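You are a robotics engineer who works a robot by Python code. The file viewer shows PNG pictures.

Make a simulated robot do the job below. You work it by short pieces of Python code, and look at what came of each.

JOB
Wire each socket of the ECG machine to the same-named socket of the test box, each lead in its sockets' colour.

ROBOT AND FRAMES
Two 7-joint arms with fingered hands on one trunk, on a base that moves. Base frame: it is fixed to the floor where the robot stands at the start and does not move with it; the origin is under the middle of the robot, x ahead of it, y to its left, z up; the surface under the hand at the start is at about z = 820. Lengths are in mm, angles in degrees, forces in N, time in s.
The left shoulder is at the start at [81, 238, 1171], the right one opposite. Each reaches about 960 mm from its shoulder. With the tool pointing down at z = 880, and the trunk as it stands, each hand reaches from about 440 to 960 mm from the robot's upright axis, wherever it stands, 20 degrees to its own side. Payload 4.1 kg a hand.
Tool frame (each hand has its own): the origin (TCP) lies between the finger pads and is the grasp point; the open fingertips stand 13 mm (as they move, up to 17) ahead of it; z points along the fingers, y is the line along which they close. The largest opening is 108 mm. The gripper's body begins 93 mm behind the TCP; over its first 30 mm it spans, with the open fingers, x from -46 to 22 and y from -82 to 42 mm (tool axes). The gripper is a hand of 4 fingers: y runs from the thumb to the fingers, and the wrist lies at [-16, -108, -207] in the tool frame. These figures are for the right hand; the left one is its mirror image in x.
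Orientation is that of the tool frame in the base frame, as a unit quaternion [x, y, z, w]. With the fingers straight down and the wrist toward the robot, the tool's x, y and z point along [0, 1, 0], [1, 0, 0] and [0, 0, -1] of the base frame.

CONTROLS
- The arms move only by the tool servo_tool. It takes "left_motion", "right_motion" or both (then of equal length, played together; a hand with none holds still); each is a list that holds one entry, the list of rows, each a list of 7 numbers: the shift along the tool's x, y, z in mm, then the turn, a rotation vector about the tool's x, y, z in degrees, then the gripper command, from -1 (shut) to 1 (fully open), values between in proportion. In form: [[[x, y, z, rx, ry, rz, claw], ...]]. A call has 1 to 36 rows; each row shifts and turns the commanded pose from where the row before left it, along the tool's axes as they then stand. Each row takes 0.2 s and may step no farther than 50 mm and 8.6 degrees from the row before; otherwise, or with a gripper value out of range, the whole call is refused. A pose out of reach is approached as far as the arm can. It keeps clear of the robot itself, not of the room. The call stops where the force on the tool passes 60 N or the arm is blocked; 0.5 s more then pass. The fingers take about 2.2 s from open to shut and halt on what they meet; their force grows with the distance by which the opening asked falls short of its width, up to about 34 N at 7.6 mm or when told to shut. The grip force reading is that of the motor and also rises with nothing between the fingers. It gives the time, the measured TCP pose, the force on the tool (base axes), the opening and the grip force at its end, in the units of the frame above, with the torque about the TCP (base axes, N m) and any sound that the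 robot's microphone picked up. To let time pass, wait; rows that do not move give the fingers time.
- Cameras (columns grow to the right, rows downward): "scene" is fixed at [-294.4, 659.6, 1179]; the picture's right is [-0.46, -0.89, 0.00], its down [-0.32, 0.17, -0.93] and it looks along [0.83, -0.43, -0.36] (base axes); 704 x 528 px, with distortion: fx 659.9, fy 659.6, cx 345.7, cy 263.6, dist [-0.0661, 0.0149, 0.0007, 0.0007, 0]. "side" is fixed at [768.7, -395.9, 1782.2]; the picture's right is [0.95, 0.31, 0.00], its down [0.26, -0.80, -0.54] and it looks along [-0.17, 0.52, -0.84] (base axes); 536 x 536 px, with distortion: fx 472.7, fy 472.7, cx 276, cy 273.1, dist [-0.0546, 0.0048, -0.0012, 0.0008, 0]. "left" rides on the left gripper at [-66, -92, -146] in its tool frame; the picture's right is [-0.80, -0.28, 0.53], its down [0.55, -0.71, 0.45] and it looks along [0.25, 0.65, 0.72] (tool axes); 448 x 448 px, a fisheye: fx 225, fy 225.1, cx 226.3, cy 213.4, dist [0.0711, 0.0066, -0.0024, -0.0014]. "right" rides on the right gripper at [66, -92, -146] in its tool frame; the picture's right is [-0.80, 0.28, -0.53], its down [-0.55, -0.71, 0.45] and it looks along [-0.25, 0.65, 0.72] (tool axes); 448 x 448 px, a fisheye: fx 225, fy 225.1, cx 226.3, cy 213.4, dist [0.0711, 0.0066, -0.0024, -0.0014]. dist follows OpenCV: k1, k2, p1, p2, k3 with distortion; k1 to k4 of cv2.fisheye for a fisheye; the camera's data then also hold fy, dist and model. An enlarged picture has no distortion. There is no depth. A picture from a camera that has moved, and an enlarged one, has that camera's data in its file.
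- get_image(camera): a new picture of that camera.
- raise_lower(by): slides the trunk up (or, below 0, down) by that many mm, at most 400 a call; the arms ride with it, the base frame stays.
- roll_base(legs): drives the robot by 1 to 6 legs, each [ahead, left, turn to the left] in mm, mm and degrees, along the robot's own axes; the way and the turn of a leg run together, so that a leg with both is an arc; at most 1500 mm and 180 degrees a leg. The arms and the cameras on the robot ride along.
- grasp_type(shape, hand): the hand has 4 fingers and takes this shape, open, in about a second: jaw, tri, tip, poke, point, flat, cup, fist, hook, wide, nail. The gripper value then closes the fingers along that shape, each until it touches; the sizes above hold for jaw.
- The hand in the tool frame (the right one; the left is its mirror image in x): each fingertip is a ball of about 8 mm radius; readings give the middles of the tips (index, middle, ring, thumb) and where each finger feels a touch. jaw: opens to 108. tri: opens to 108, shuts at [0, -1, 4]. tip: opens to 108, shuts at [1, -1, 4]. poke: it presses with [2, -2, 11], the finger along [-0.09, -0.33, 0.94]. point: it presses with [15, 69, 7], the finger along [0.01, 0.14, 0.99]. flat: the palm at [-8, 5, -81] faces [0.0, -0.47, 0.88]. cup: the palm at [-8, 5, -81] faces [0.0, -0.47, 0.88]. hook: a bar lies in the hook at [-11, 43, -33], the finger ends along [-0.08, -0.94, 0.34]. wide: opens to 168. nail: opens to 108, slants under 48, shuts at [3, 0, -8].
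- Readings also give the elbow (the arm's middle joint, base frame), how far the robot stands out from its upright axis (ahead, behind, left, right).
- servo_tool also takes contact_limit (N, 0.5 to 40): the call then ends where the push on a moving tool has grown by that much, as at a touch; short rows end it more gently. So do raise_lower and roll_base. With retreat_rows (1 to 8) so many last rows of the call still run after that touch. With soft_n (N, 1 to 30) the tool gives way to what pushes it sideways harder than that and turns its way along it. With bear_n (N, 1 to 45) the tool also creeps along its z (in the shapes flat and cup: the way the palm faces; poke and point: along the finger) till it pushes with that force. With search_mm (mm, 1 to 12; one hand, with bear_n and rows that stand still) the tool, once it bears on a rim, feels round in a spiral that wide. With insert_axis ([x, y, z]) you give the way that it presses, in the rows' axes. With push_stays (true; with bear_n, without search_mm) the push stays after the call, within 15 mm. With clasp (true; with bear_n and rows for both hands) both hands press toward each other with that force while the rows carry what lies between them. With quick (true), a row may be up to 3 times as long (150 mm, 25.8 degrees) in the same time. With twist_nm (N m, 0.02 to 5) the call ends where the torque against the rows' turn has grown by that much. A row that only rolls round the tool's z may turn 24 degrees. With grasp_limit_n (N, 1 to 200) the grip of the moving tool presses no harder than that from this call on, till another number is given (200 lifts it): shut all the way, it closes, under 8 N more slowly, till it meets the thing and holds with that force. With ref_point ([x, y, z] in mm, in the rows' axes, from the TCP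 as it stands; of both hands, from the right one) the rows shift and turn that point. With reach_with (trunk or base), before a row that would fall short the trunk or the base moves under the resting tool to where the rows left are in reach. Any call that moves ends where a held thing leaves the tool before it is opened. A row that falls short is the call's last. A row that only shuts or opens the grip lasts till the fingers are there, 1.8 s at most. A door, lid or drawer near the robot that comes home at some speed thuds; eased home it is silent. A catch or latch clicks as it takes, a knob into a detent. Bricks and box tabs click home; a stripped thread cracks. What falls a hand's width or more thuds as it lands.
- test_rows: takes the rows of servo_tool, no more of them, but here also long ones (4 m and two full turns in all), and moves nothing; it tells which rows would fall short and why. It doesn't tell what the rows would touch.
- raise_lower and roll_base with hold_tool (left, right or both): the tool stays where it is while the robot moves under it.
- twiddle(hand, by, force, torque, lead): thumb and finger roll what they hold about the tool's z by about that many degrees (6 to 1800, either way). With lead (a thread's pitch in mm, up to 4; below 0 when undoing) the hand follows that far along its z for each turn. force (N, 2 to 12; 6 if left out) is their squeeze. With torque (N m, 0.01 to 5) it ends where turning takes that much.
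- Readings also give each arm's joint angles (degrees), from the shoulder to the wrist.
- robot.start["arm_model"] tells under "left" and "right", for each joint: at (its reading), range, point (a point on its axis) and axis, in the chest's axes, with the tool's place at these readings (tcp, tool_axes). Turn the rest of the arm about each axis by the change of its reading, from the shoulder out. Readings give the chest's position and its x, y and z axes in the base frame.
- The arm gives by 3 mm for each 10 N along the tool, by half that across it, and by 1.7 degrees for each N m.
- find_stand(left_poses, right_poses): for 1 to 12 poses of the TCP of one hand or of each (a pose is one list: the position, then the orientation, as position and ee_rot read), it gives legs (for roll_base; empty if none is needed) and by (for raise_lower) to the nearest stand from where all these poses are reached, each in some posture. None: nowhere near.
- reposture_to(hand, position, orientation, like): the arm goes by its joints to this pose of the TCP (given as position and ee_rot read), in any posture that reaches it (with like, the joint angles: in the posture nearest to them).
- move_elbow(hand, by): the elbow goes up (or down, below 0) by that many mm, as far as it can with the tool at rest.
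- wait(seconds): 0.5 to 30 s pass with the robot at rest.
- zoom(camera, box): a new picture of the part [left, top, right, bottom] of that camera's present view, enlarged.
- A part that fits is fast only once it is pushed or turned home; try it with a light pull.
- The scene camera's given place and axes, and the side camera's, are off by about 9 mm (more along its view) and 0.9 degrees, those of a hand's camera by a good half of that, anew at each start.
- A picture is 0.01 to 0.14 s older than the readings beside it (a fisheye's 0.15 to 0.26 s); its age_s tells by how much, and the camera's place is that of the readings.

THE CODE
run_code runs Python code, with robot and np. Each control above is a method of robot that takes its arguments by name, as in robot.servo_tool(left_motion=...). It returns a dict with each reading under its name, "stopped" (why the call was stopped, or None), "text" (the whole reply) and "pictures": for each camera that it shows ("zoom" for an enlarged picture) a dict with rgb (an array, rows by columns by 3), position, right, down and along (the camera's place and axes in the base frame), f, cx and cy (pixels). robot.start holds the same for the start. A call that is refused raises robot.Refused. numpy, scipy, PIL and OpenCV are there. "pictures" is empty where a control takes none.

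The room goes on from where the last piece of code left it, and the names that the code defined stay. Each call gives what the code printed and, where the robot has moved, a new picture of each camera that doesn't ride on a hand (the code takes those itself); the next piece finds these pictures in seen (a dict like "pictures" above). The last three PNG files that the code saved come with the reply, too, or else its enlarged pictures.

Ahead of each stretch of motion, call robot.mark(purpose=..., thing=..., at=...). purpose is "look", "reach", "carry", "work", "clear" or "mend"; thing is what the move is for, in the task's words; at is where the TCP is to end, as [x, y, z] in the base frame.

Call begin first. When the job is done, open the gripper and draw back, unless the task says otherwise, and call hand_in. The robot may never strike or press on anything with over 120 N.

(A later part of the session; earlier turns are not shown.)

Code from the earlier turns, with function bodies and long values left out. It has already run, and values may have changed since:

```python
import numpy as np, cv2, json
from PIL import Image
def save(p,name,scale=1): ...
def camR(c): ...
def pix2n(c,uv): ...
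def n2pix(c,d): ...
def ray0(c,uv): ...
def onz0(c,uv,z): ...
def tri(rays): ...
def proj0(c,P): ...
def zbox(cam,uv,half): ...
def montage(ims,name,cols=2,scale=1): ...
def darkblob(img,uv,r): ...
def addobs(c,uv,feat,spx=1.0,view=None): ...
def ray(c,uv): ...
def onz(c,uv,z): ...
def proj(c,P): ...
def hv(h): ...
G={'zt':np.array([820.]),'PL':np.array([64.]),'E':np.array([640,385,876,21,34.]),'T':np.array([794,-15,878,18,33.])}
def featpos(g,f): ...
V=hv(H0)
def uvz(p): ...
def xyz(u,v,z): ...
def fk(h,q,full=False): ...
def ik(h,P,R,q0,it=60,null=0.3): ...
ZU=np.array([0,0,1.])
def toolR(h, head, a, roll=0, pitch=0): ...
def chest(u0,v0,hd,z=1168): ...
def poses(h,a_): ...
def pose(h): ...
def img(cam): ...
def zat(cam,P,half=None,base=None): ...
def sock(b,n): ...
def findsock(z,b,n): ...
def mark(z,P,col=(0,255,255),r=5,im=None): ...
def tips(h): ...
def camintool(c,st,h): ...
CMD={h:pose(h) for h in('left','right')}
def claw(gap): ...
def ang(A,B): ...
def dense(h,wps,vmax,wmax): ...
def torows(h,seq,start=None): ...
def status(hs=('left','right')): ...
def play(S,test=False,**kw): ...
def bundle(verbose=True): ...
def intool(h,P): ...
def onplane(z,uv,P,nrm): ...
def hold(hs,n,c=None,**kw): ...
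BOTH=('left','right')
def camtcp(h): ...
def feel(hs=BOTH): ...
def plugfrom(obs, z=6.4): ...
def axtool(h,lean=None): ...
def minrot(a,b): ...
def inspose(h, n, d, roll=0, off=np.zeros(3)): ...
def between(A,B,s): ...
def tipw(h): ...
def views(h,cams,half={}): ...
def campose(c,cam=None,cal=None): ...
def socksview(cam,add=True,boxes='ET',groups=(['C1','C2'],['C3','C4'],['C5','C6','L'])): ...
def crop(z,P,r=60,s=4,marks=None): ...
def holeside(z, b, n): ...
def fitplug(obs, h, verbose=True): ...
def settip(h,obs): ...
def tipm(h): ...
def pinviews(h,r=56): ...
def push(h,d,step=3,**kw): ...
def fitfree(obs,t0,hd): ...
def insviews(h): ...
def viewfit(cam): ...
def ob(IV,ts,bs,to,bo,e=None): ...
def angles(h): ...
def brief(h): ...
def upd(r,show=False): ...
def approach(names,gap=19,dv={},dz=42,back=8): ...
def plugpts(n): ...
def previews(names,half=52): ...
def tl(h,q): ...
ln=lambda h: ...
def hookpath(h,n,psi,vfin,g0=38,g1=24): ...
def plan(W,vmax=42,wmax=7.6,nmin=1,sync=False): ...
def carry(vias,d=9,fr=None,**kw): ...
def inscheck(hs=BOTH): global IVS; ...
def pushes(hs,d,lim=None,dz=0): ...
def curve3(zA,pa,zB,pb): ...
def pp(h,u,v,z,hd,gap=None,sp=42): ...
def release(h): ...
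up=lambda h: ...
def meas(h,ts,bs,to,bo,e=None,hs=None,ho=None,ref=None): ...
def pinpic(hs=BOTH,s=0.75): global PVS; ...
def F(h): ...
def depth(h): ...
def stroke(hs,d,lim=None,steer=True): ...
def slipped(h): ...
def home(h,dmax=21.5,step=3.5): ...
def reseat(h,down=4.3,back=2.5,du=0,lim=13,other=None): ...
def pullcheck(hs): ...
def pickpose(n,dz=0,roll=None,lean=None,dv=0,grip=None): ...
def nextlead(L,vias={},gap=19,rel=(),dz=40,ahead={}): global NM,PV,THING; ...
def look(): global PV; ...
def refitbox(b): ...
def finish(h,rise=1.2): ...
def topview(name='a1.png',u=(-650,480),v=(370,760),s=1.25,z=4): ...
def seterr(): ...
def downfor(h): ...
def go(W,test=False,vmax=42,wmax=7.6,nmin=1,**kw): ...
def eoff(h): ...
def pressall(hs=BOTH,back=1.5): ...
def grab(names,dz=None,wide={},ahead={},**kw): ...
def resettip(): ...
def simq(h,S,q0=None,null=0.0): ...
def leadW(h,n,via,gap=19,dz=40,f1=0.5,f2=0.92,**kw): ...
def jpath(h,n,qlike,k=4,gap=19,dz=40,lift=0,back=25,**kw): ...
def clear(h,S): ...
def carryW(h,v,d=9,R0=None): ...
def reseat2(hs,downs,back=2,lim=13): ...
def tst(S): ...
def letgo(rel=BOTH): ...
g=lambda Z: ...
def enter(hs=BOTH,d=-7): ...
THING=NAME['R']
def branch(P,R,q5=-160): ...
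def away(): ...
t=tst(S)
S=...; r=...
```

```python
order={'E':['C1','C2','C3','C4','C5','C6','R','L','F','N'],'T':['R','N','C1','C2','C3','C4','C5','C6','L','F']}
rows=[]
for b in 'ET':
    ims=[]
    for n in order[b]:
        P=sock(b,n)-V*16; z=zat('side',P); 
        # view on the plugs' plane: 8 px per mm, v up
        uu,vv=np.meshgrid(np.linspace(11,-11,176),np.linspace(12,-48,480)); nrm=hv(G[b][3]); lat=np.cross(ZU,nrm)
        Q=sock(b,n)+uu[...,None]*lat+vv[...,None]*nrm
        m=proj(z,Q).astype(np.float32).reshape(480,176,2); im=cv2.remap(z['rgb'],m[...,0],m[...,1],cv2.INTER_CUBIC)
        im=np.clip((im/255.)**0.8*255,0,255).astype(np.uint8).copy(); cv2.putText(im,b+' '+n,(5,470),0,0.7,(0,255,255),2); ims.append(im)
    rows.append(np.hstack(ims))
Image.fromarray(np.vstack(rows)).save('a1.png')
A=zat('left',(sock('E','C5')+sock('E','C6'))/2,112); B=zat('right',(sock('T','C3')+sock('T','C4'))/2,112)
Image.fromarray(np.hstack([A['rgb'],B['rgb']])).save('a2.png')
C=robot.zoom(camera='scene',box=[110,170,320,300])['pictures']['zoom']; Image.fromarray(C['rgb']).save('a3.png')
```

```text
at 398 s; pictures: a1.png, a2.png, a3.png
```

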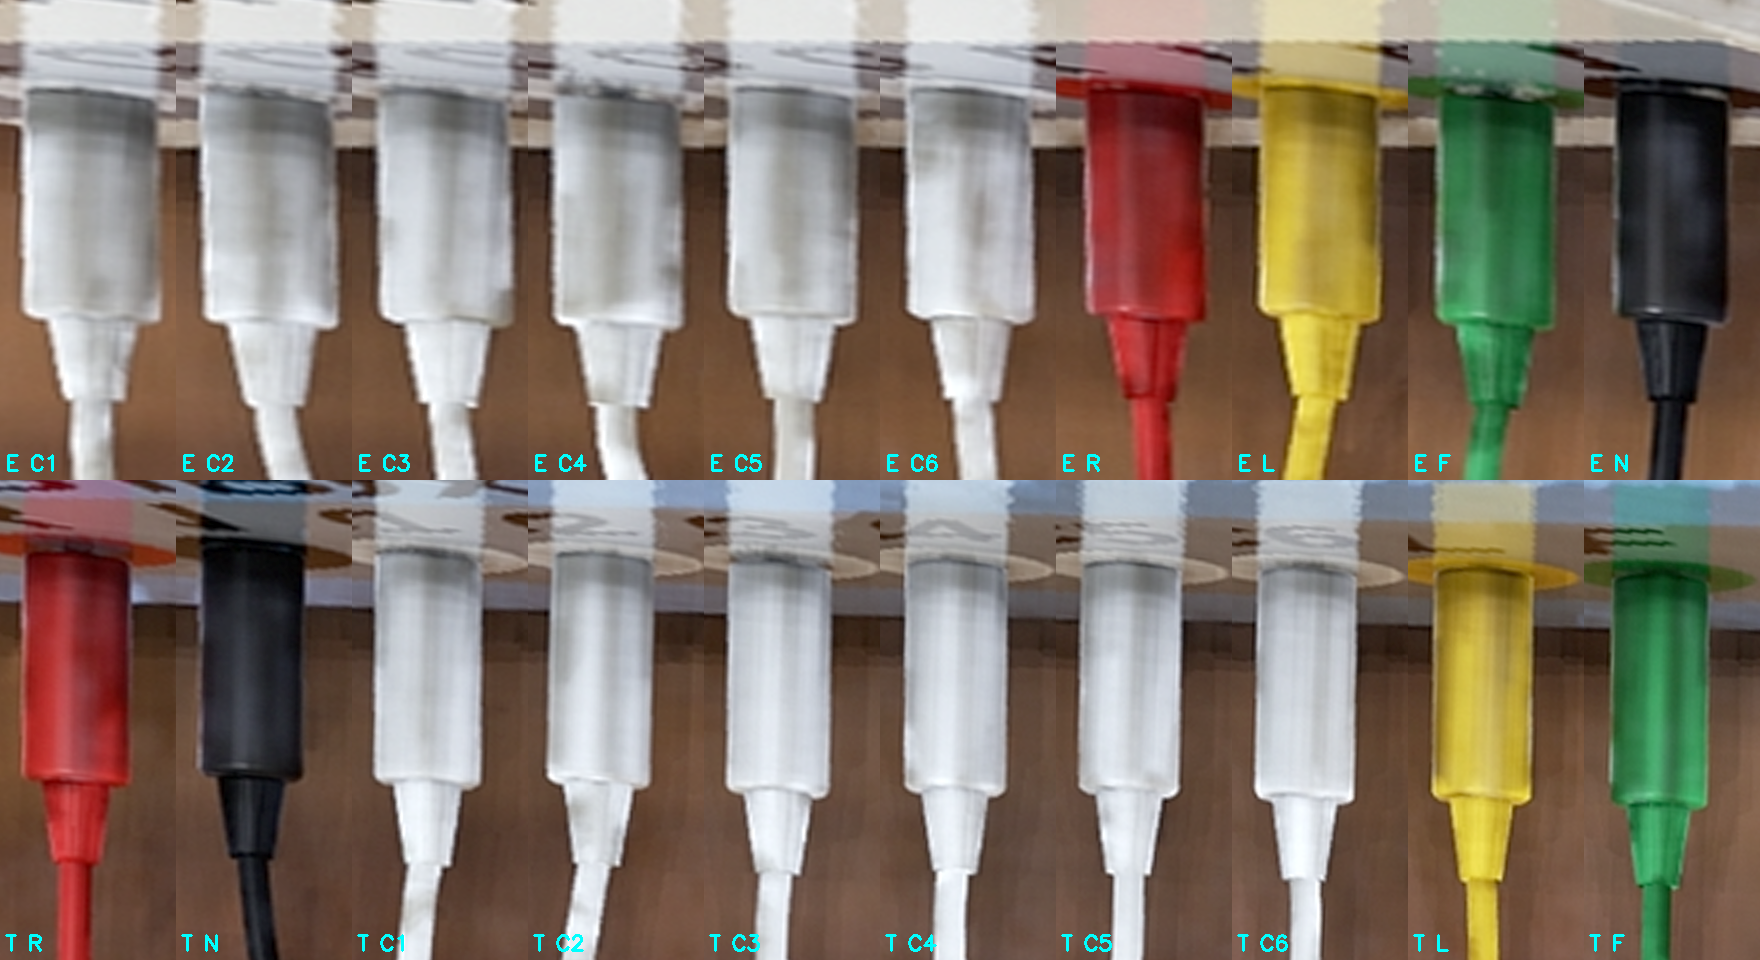

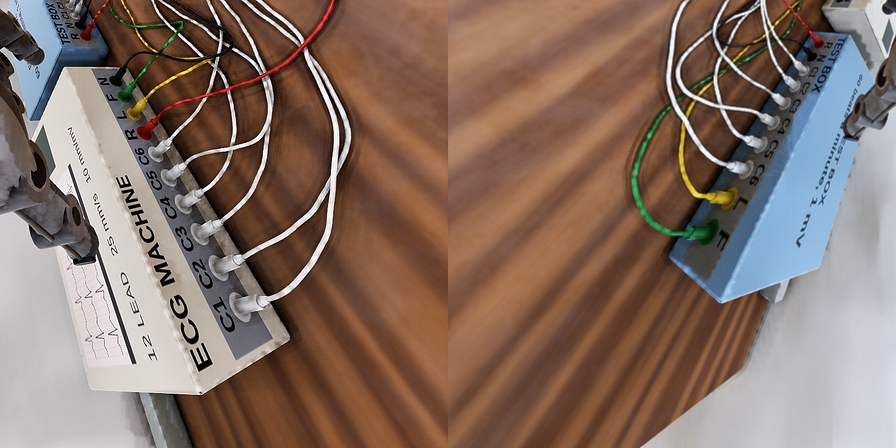

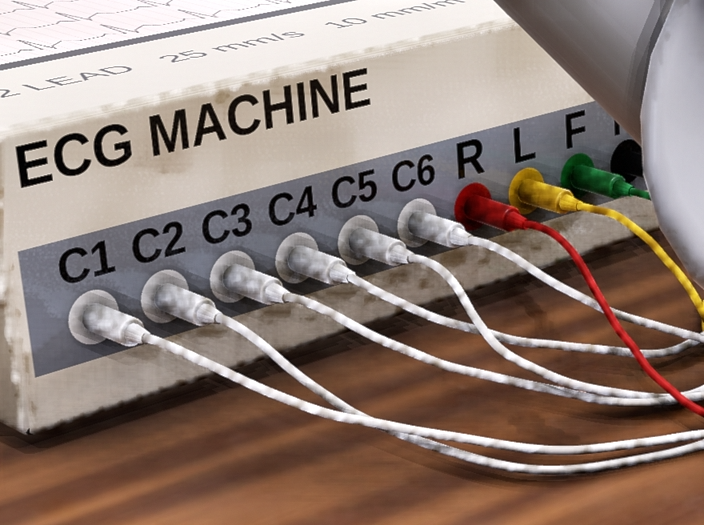

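```python
def strip(b,n,z,k=20):
    uu,vv=np.meshgrid(np.arange(11,-11,-1/k),np.arange(5,-42,-1/k)); nrm=hv(G[b][3]); lat=np.cross(ZU,nrm)
    Q=sock(b,n)+uu[...,None]*lat+vv[...,None]*nrm
    m=proj(z,Q).astype(np.float32).reshape(*uu.shape,2); return cv2.remap(z['rgb'],m[...,0],m[...,1],cv2.INTER_CUBIC)
res={}
for b,groups in (('E',[order['E'][:5],order['E'][5:]]),('T',[order['T'][:4],order['T'][4:7],order['T'][7:]])):
    for gr in groups:
        z=zat('side',np.mean([sock(b,n) for n in gr],0)-V*16)
        for n in gr:
            im=strip(b,n,z).astype(float); res[b,n]=im
for b in 'ET':
    out=[]
    for n in order[b]:
        im=res[b,n]; bg=np.median(im[800:900,20:80].reshape(-1,3),0)
        d=np.linalg.norm(im-bg,axis=2); w=(d>0.5*np.median(d[400:500,180:260])).sum(1)/20
        w0=np.median(w[380:500]); y=np.arange(500,750); yy=y[np.argmax(w[500:750]<w0-2.2)]
        out.append((n,round(yy/20-5,2)))
    print(b,out)
montage([zat('left',sock('E',n)-V*10,30) for n in ('C2','C4','F')],'a1.png',3)
zz=robot.zoom(camera='side',box=[190,150,370,330])['pictures']['zoom']; z2=robot.zoom(camera='side',box=[190,290,370,470])['pictures']['zoom']
Image.fromarray(np.hstack([zz['rgb'],z2['rgb']])).save('a2.png')
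```

```text
E [('C1', np.float64(28.35)), ('C2', np.float64(28.55)), ('C3', np.float64(27.8)), ('C4', np.float64(29.15)), ('C5', np.float64(27.75)), ('C6', np.float64(27.95)), ('R', np.float64(27.3)), ('L', np.float64(28.4)), ('F', np.float64(26.85)), ('N', np.float64(26.8))]
T [('R', np.float64(25.8)), ('N', np.float64(21.3)), ('C1', np.float64(26.2)), ('C2', np.float64(26.25)), ('C3', np.float64(27.15)), ('C4', np.float64(27.2)), ('C5', np.float64(27.15)), ('C6', np.float64(28.3)), ('L', np.float64(28.55)), ('F', np.float64(28.6))]
at 406 s; pictures: a1.png, a2.png
```

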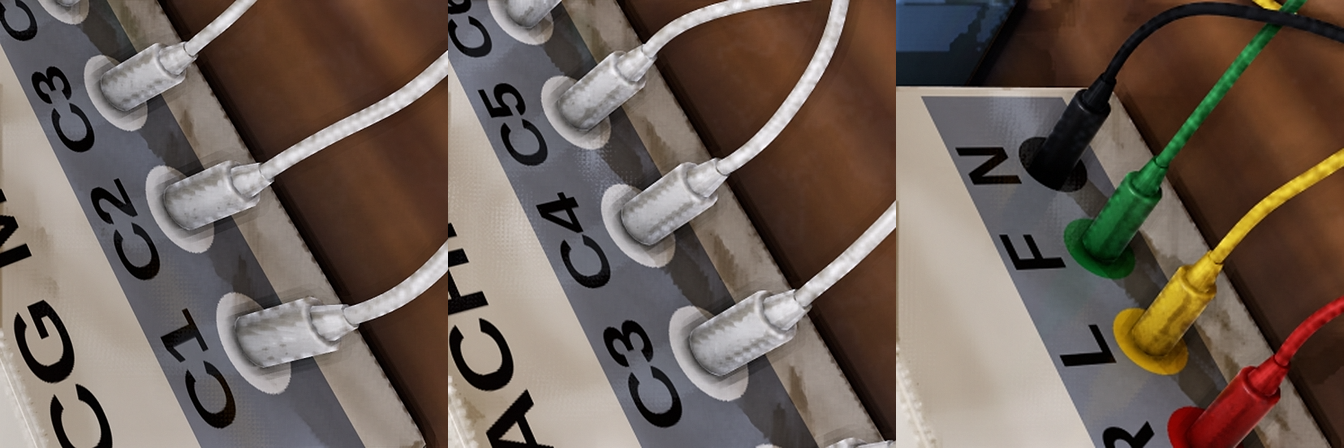

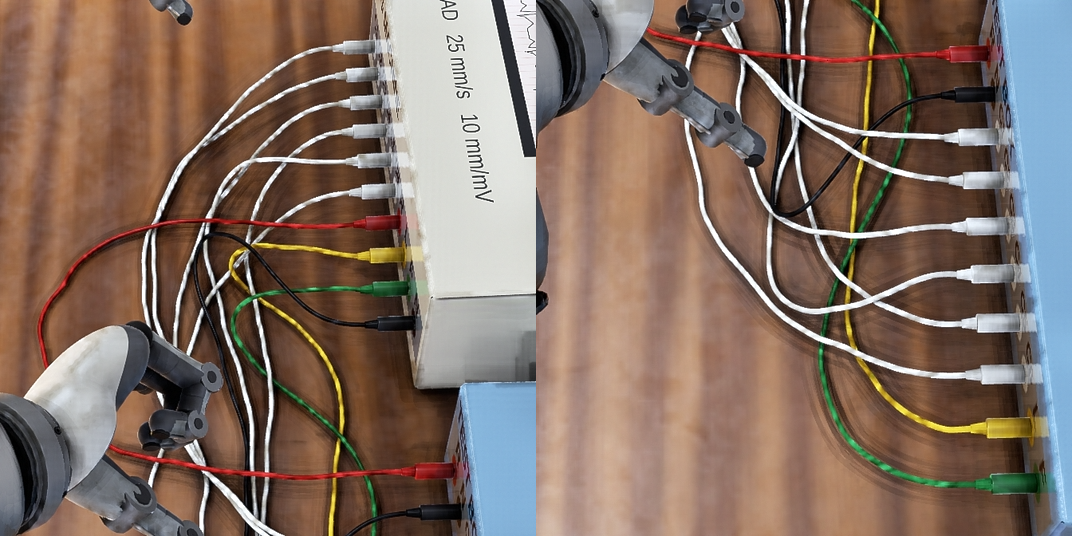

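```python
Z=[zat('side',xyz(-190,605,6),44),zat('side',xyz(110,600,6),44),zat('side',xyz(-20,560,6),44)]
Image.fromarray(np.hstack([z['rgb'] for z in Z])).save('a1.png')
Z2=[zat('left',xyz(120,600,6),56),zat('left',xyz(-40,570,6),40),zat('right',xyz(-190,600,6),50),zat('right',xyz(-40,570,6),40)]
Image.fromarray(np.hstack([z['rgb'] for z in Z2])).save('a2.png')
```

```text
at 411 s; pictures: a1.png, a2.png
```

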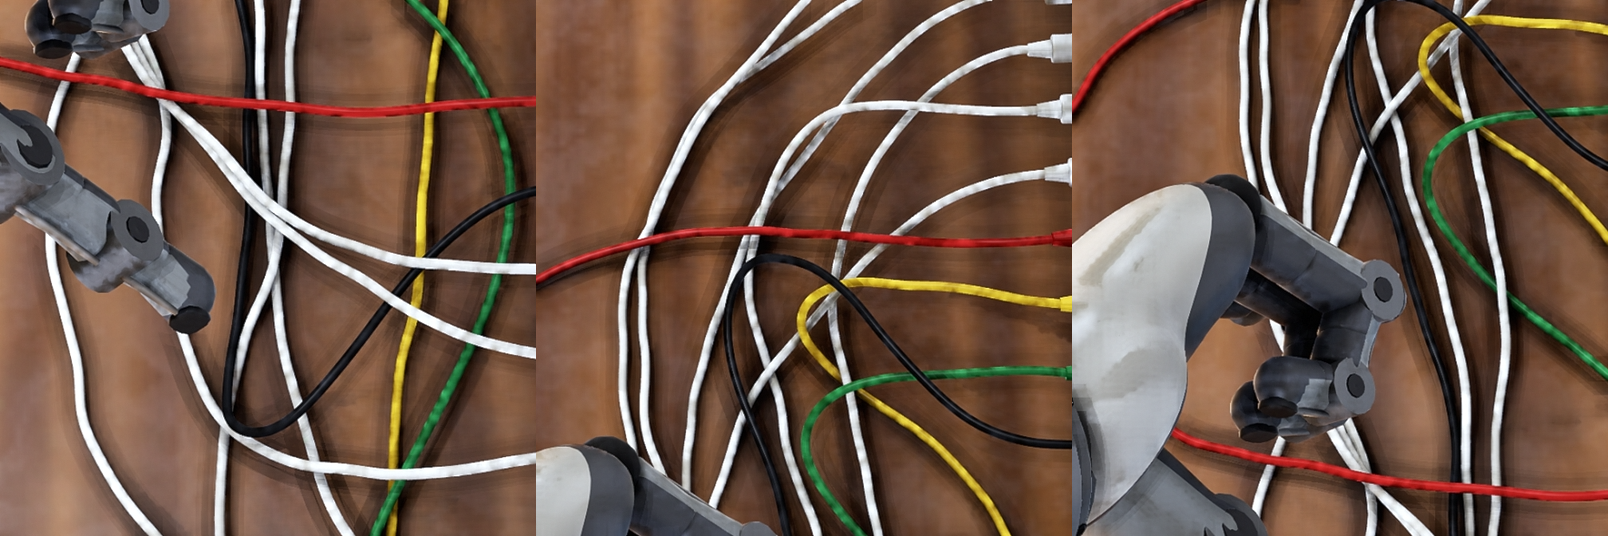

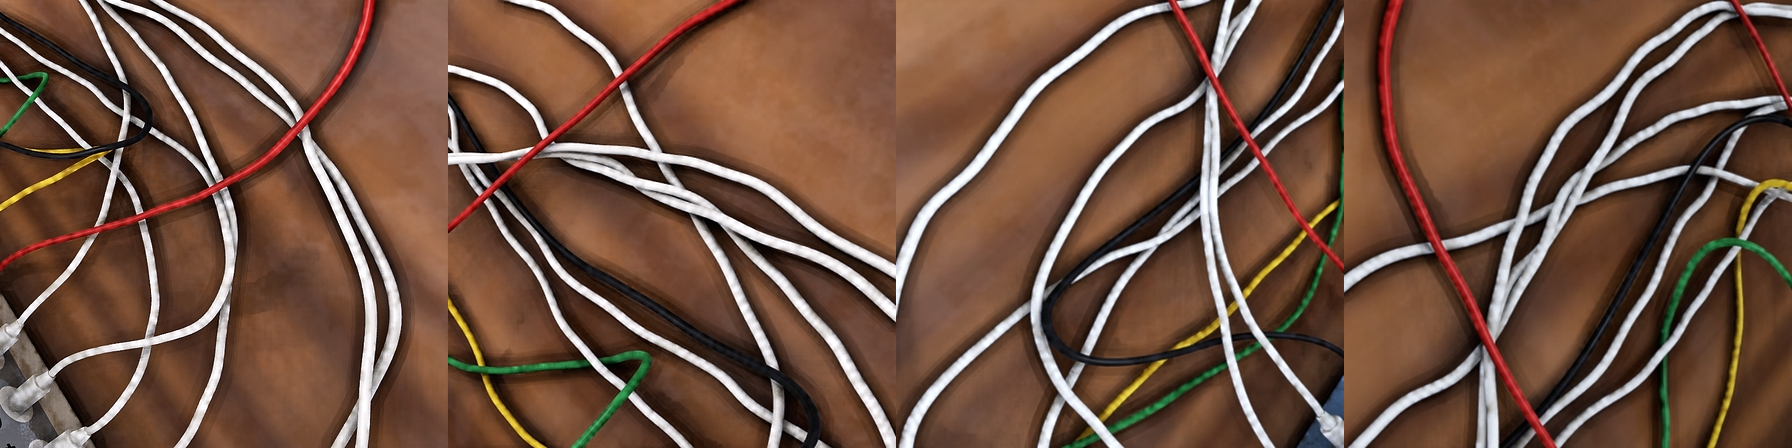

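Request:
hand_in()

```text
Handed in.
```

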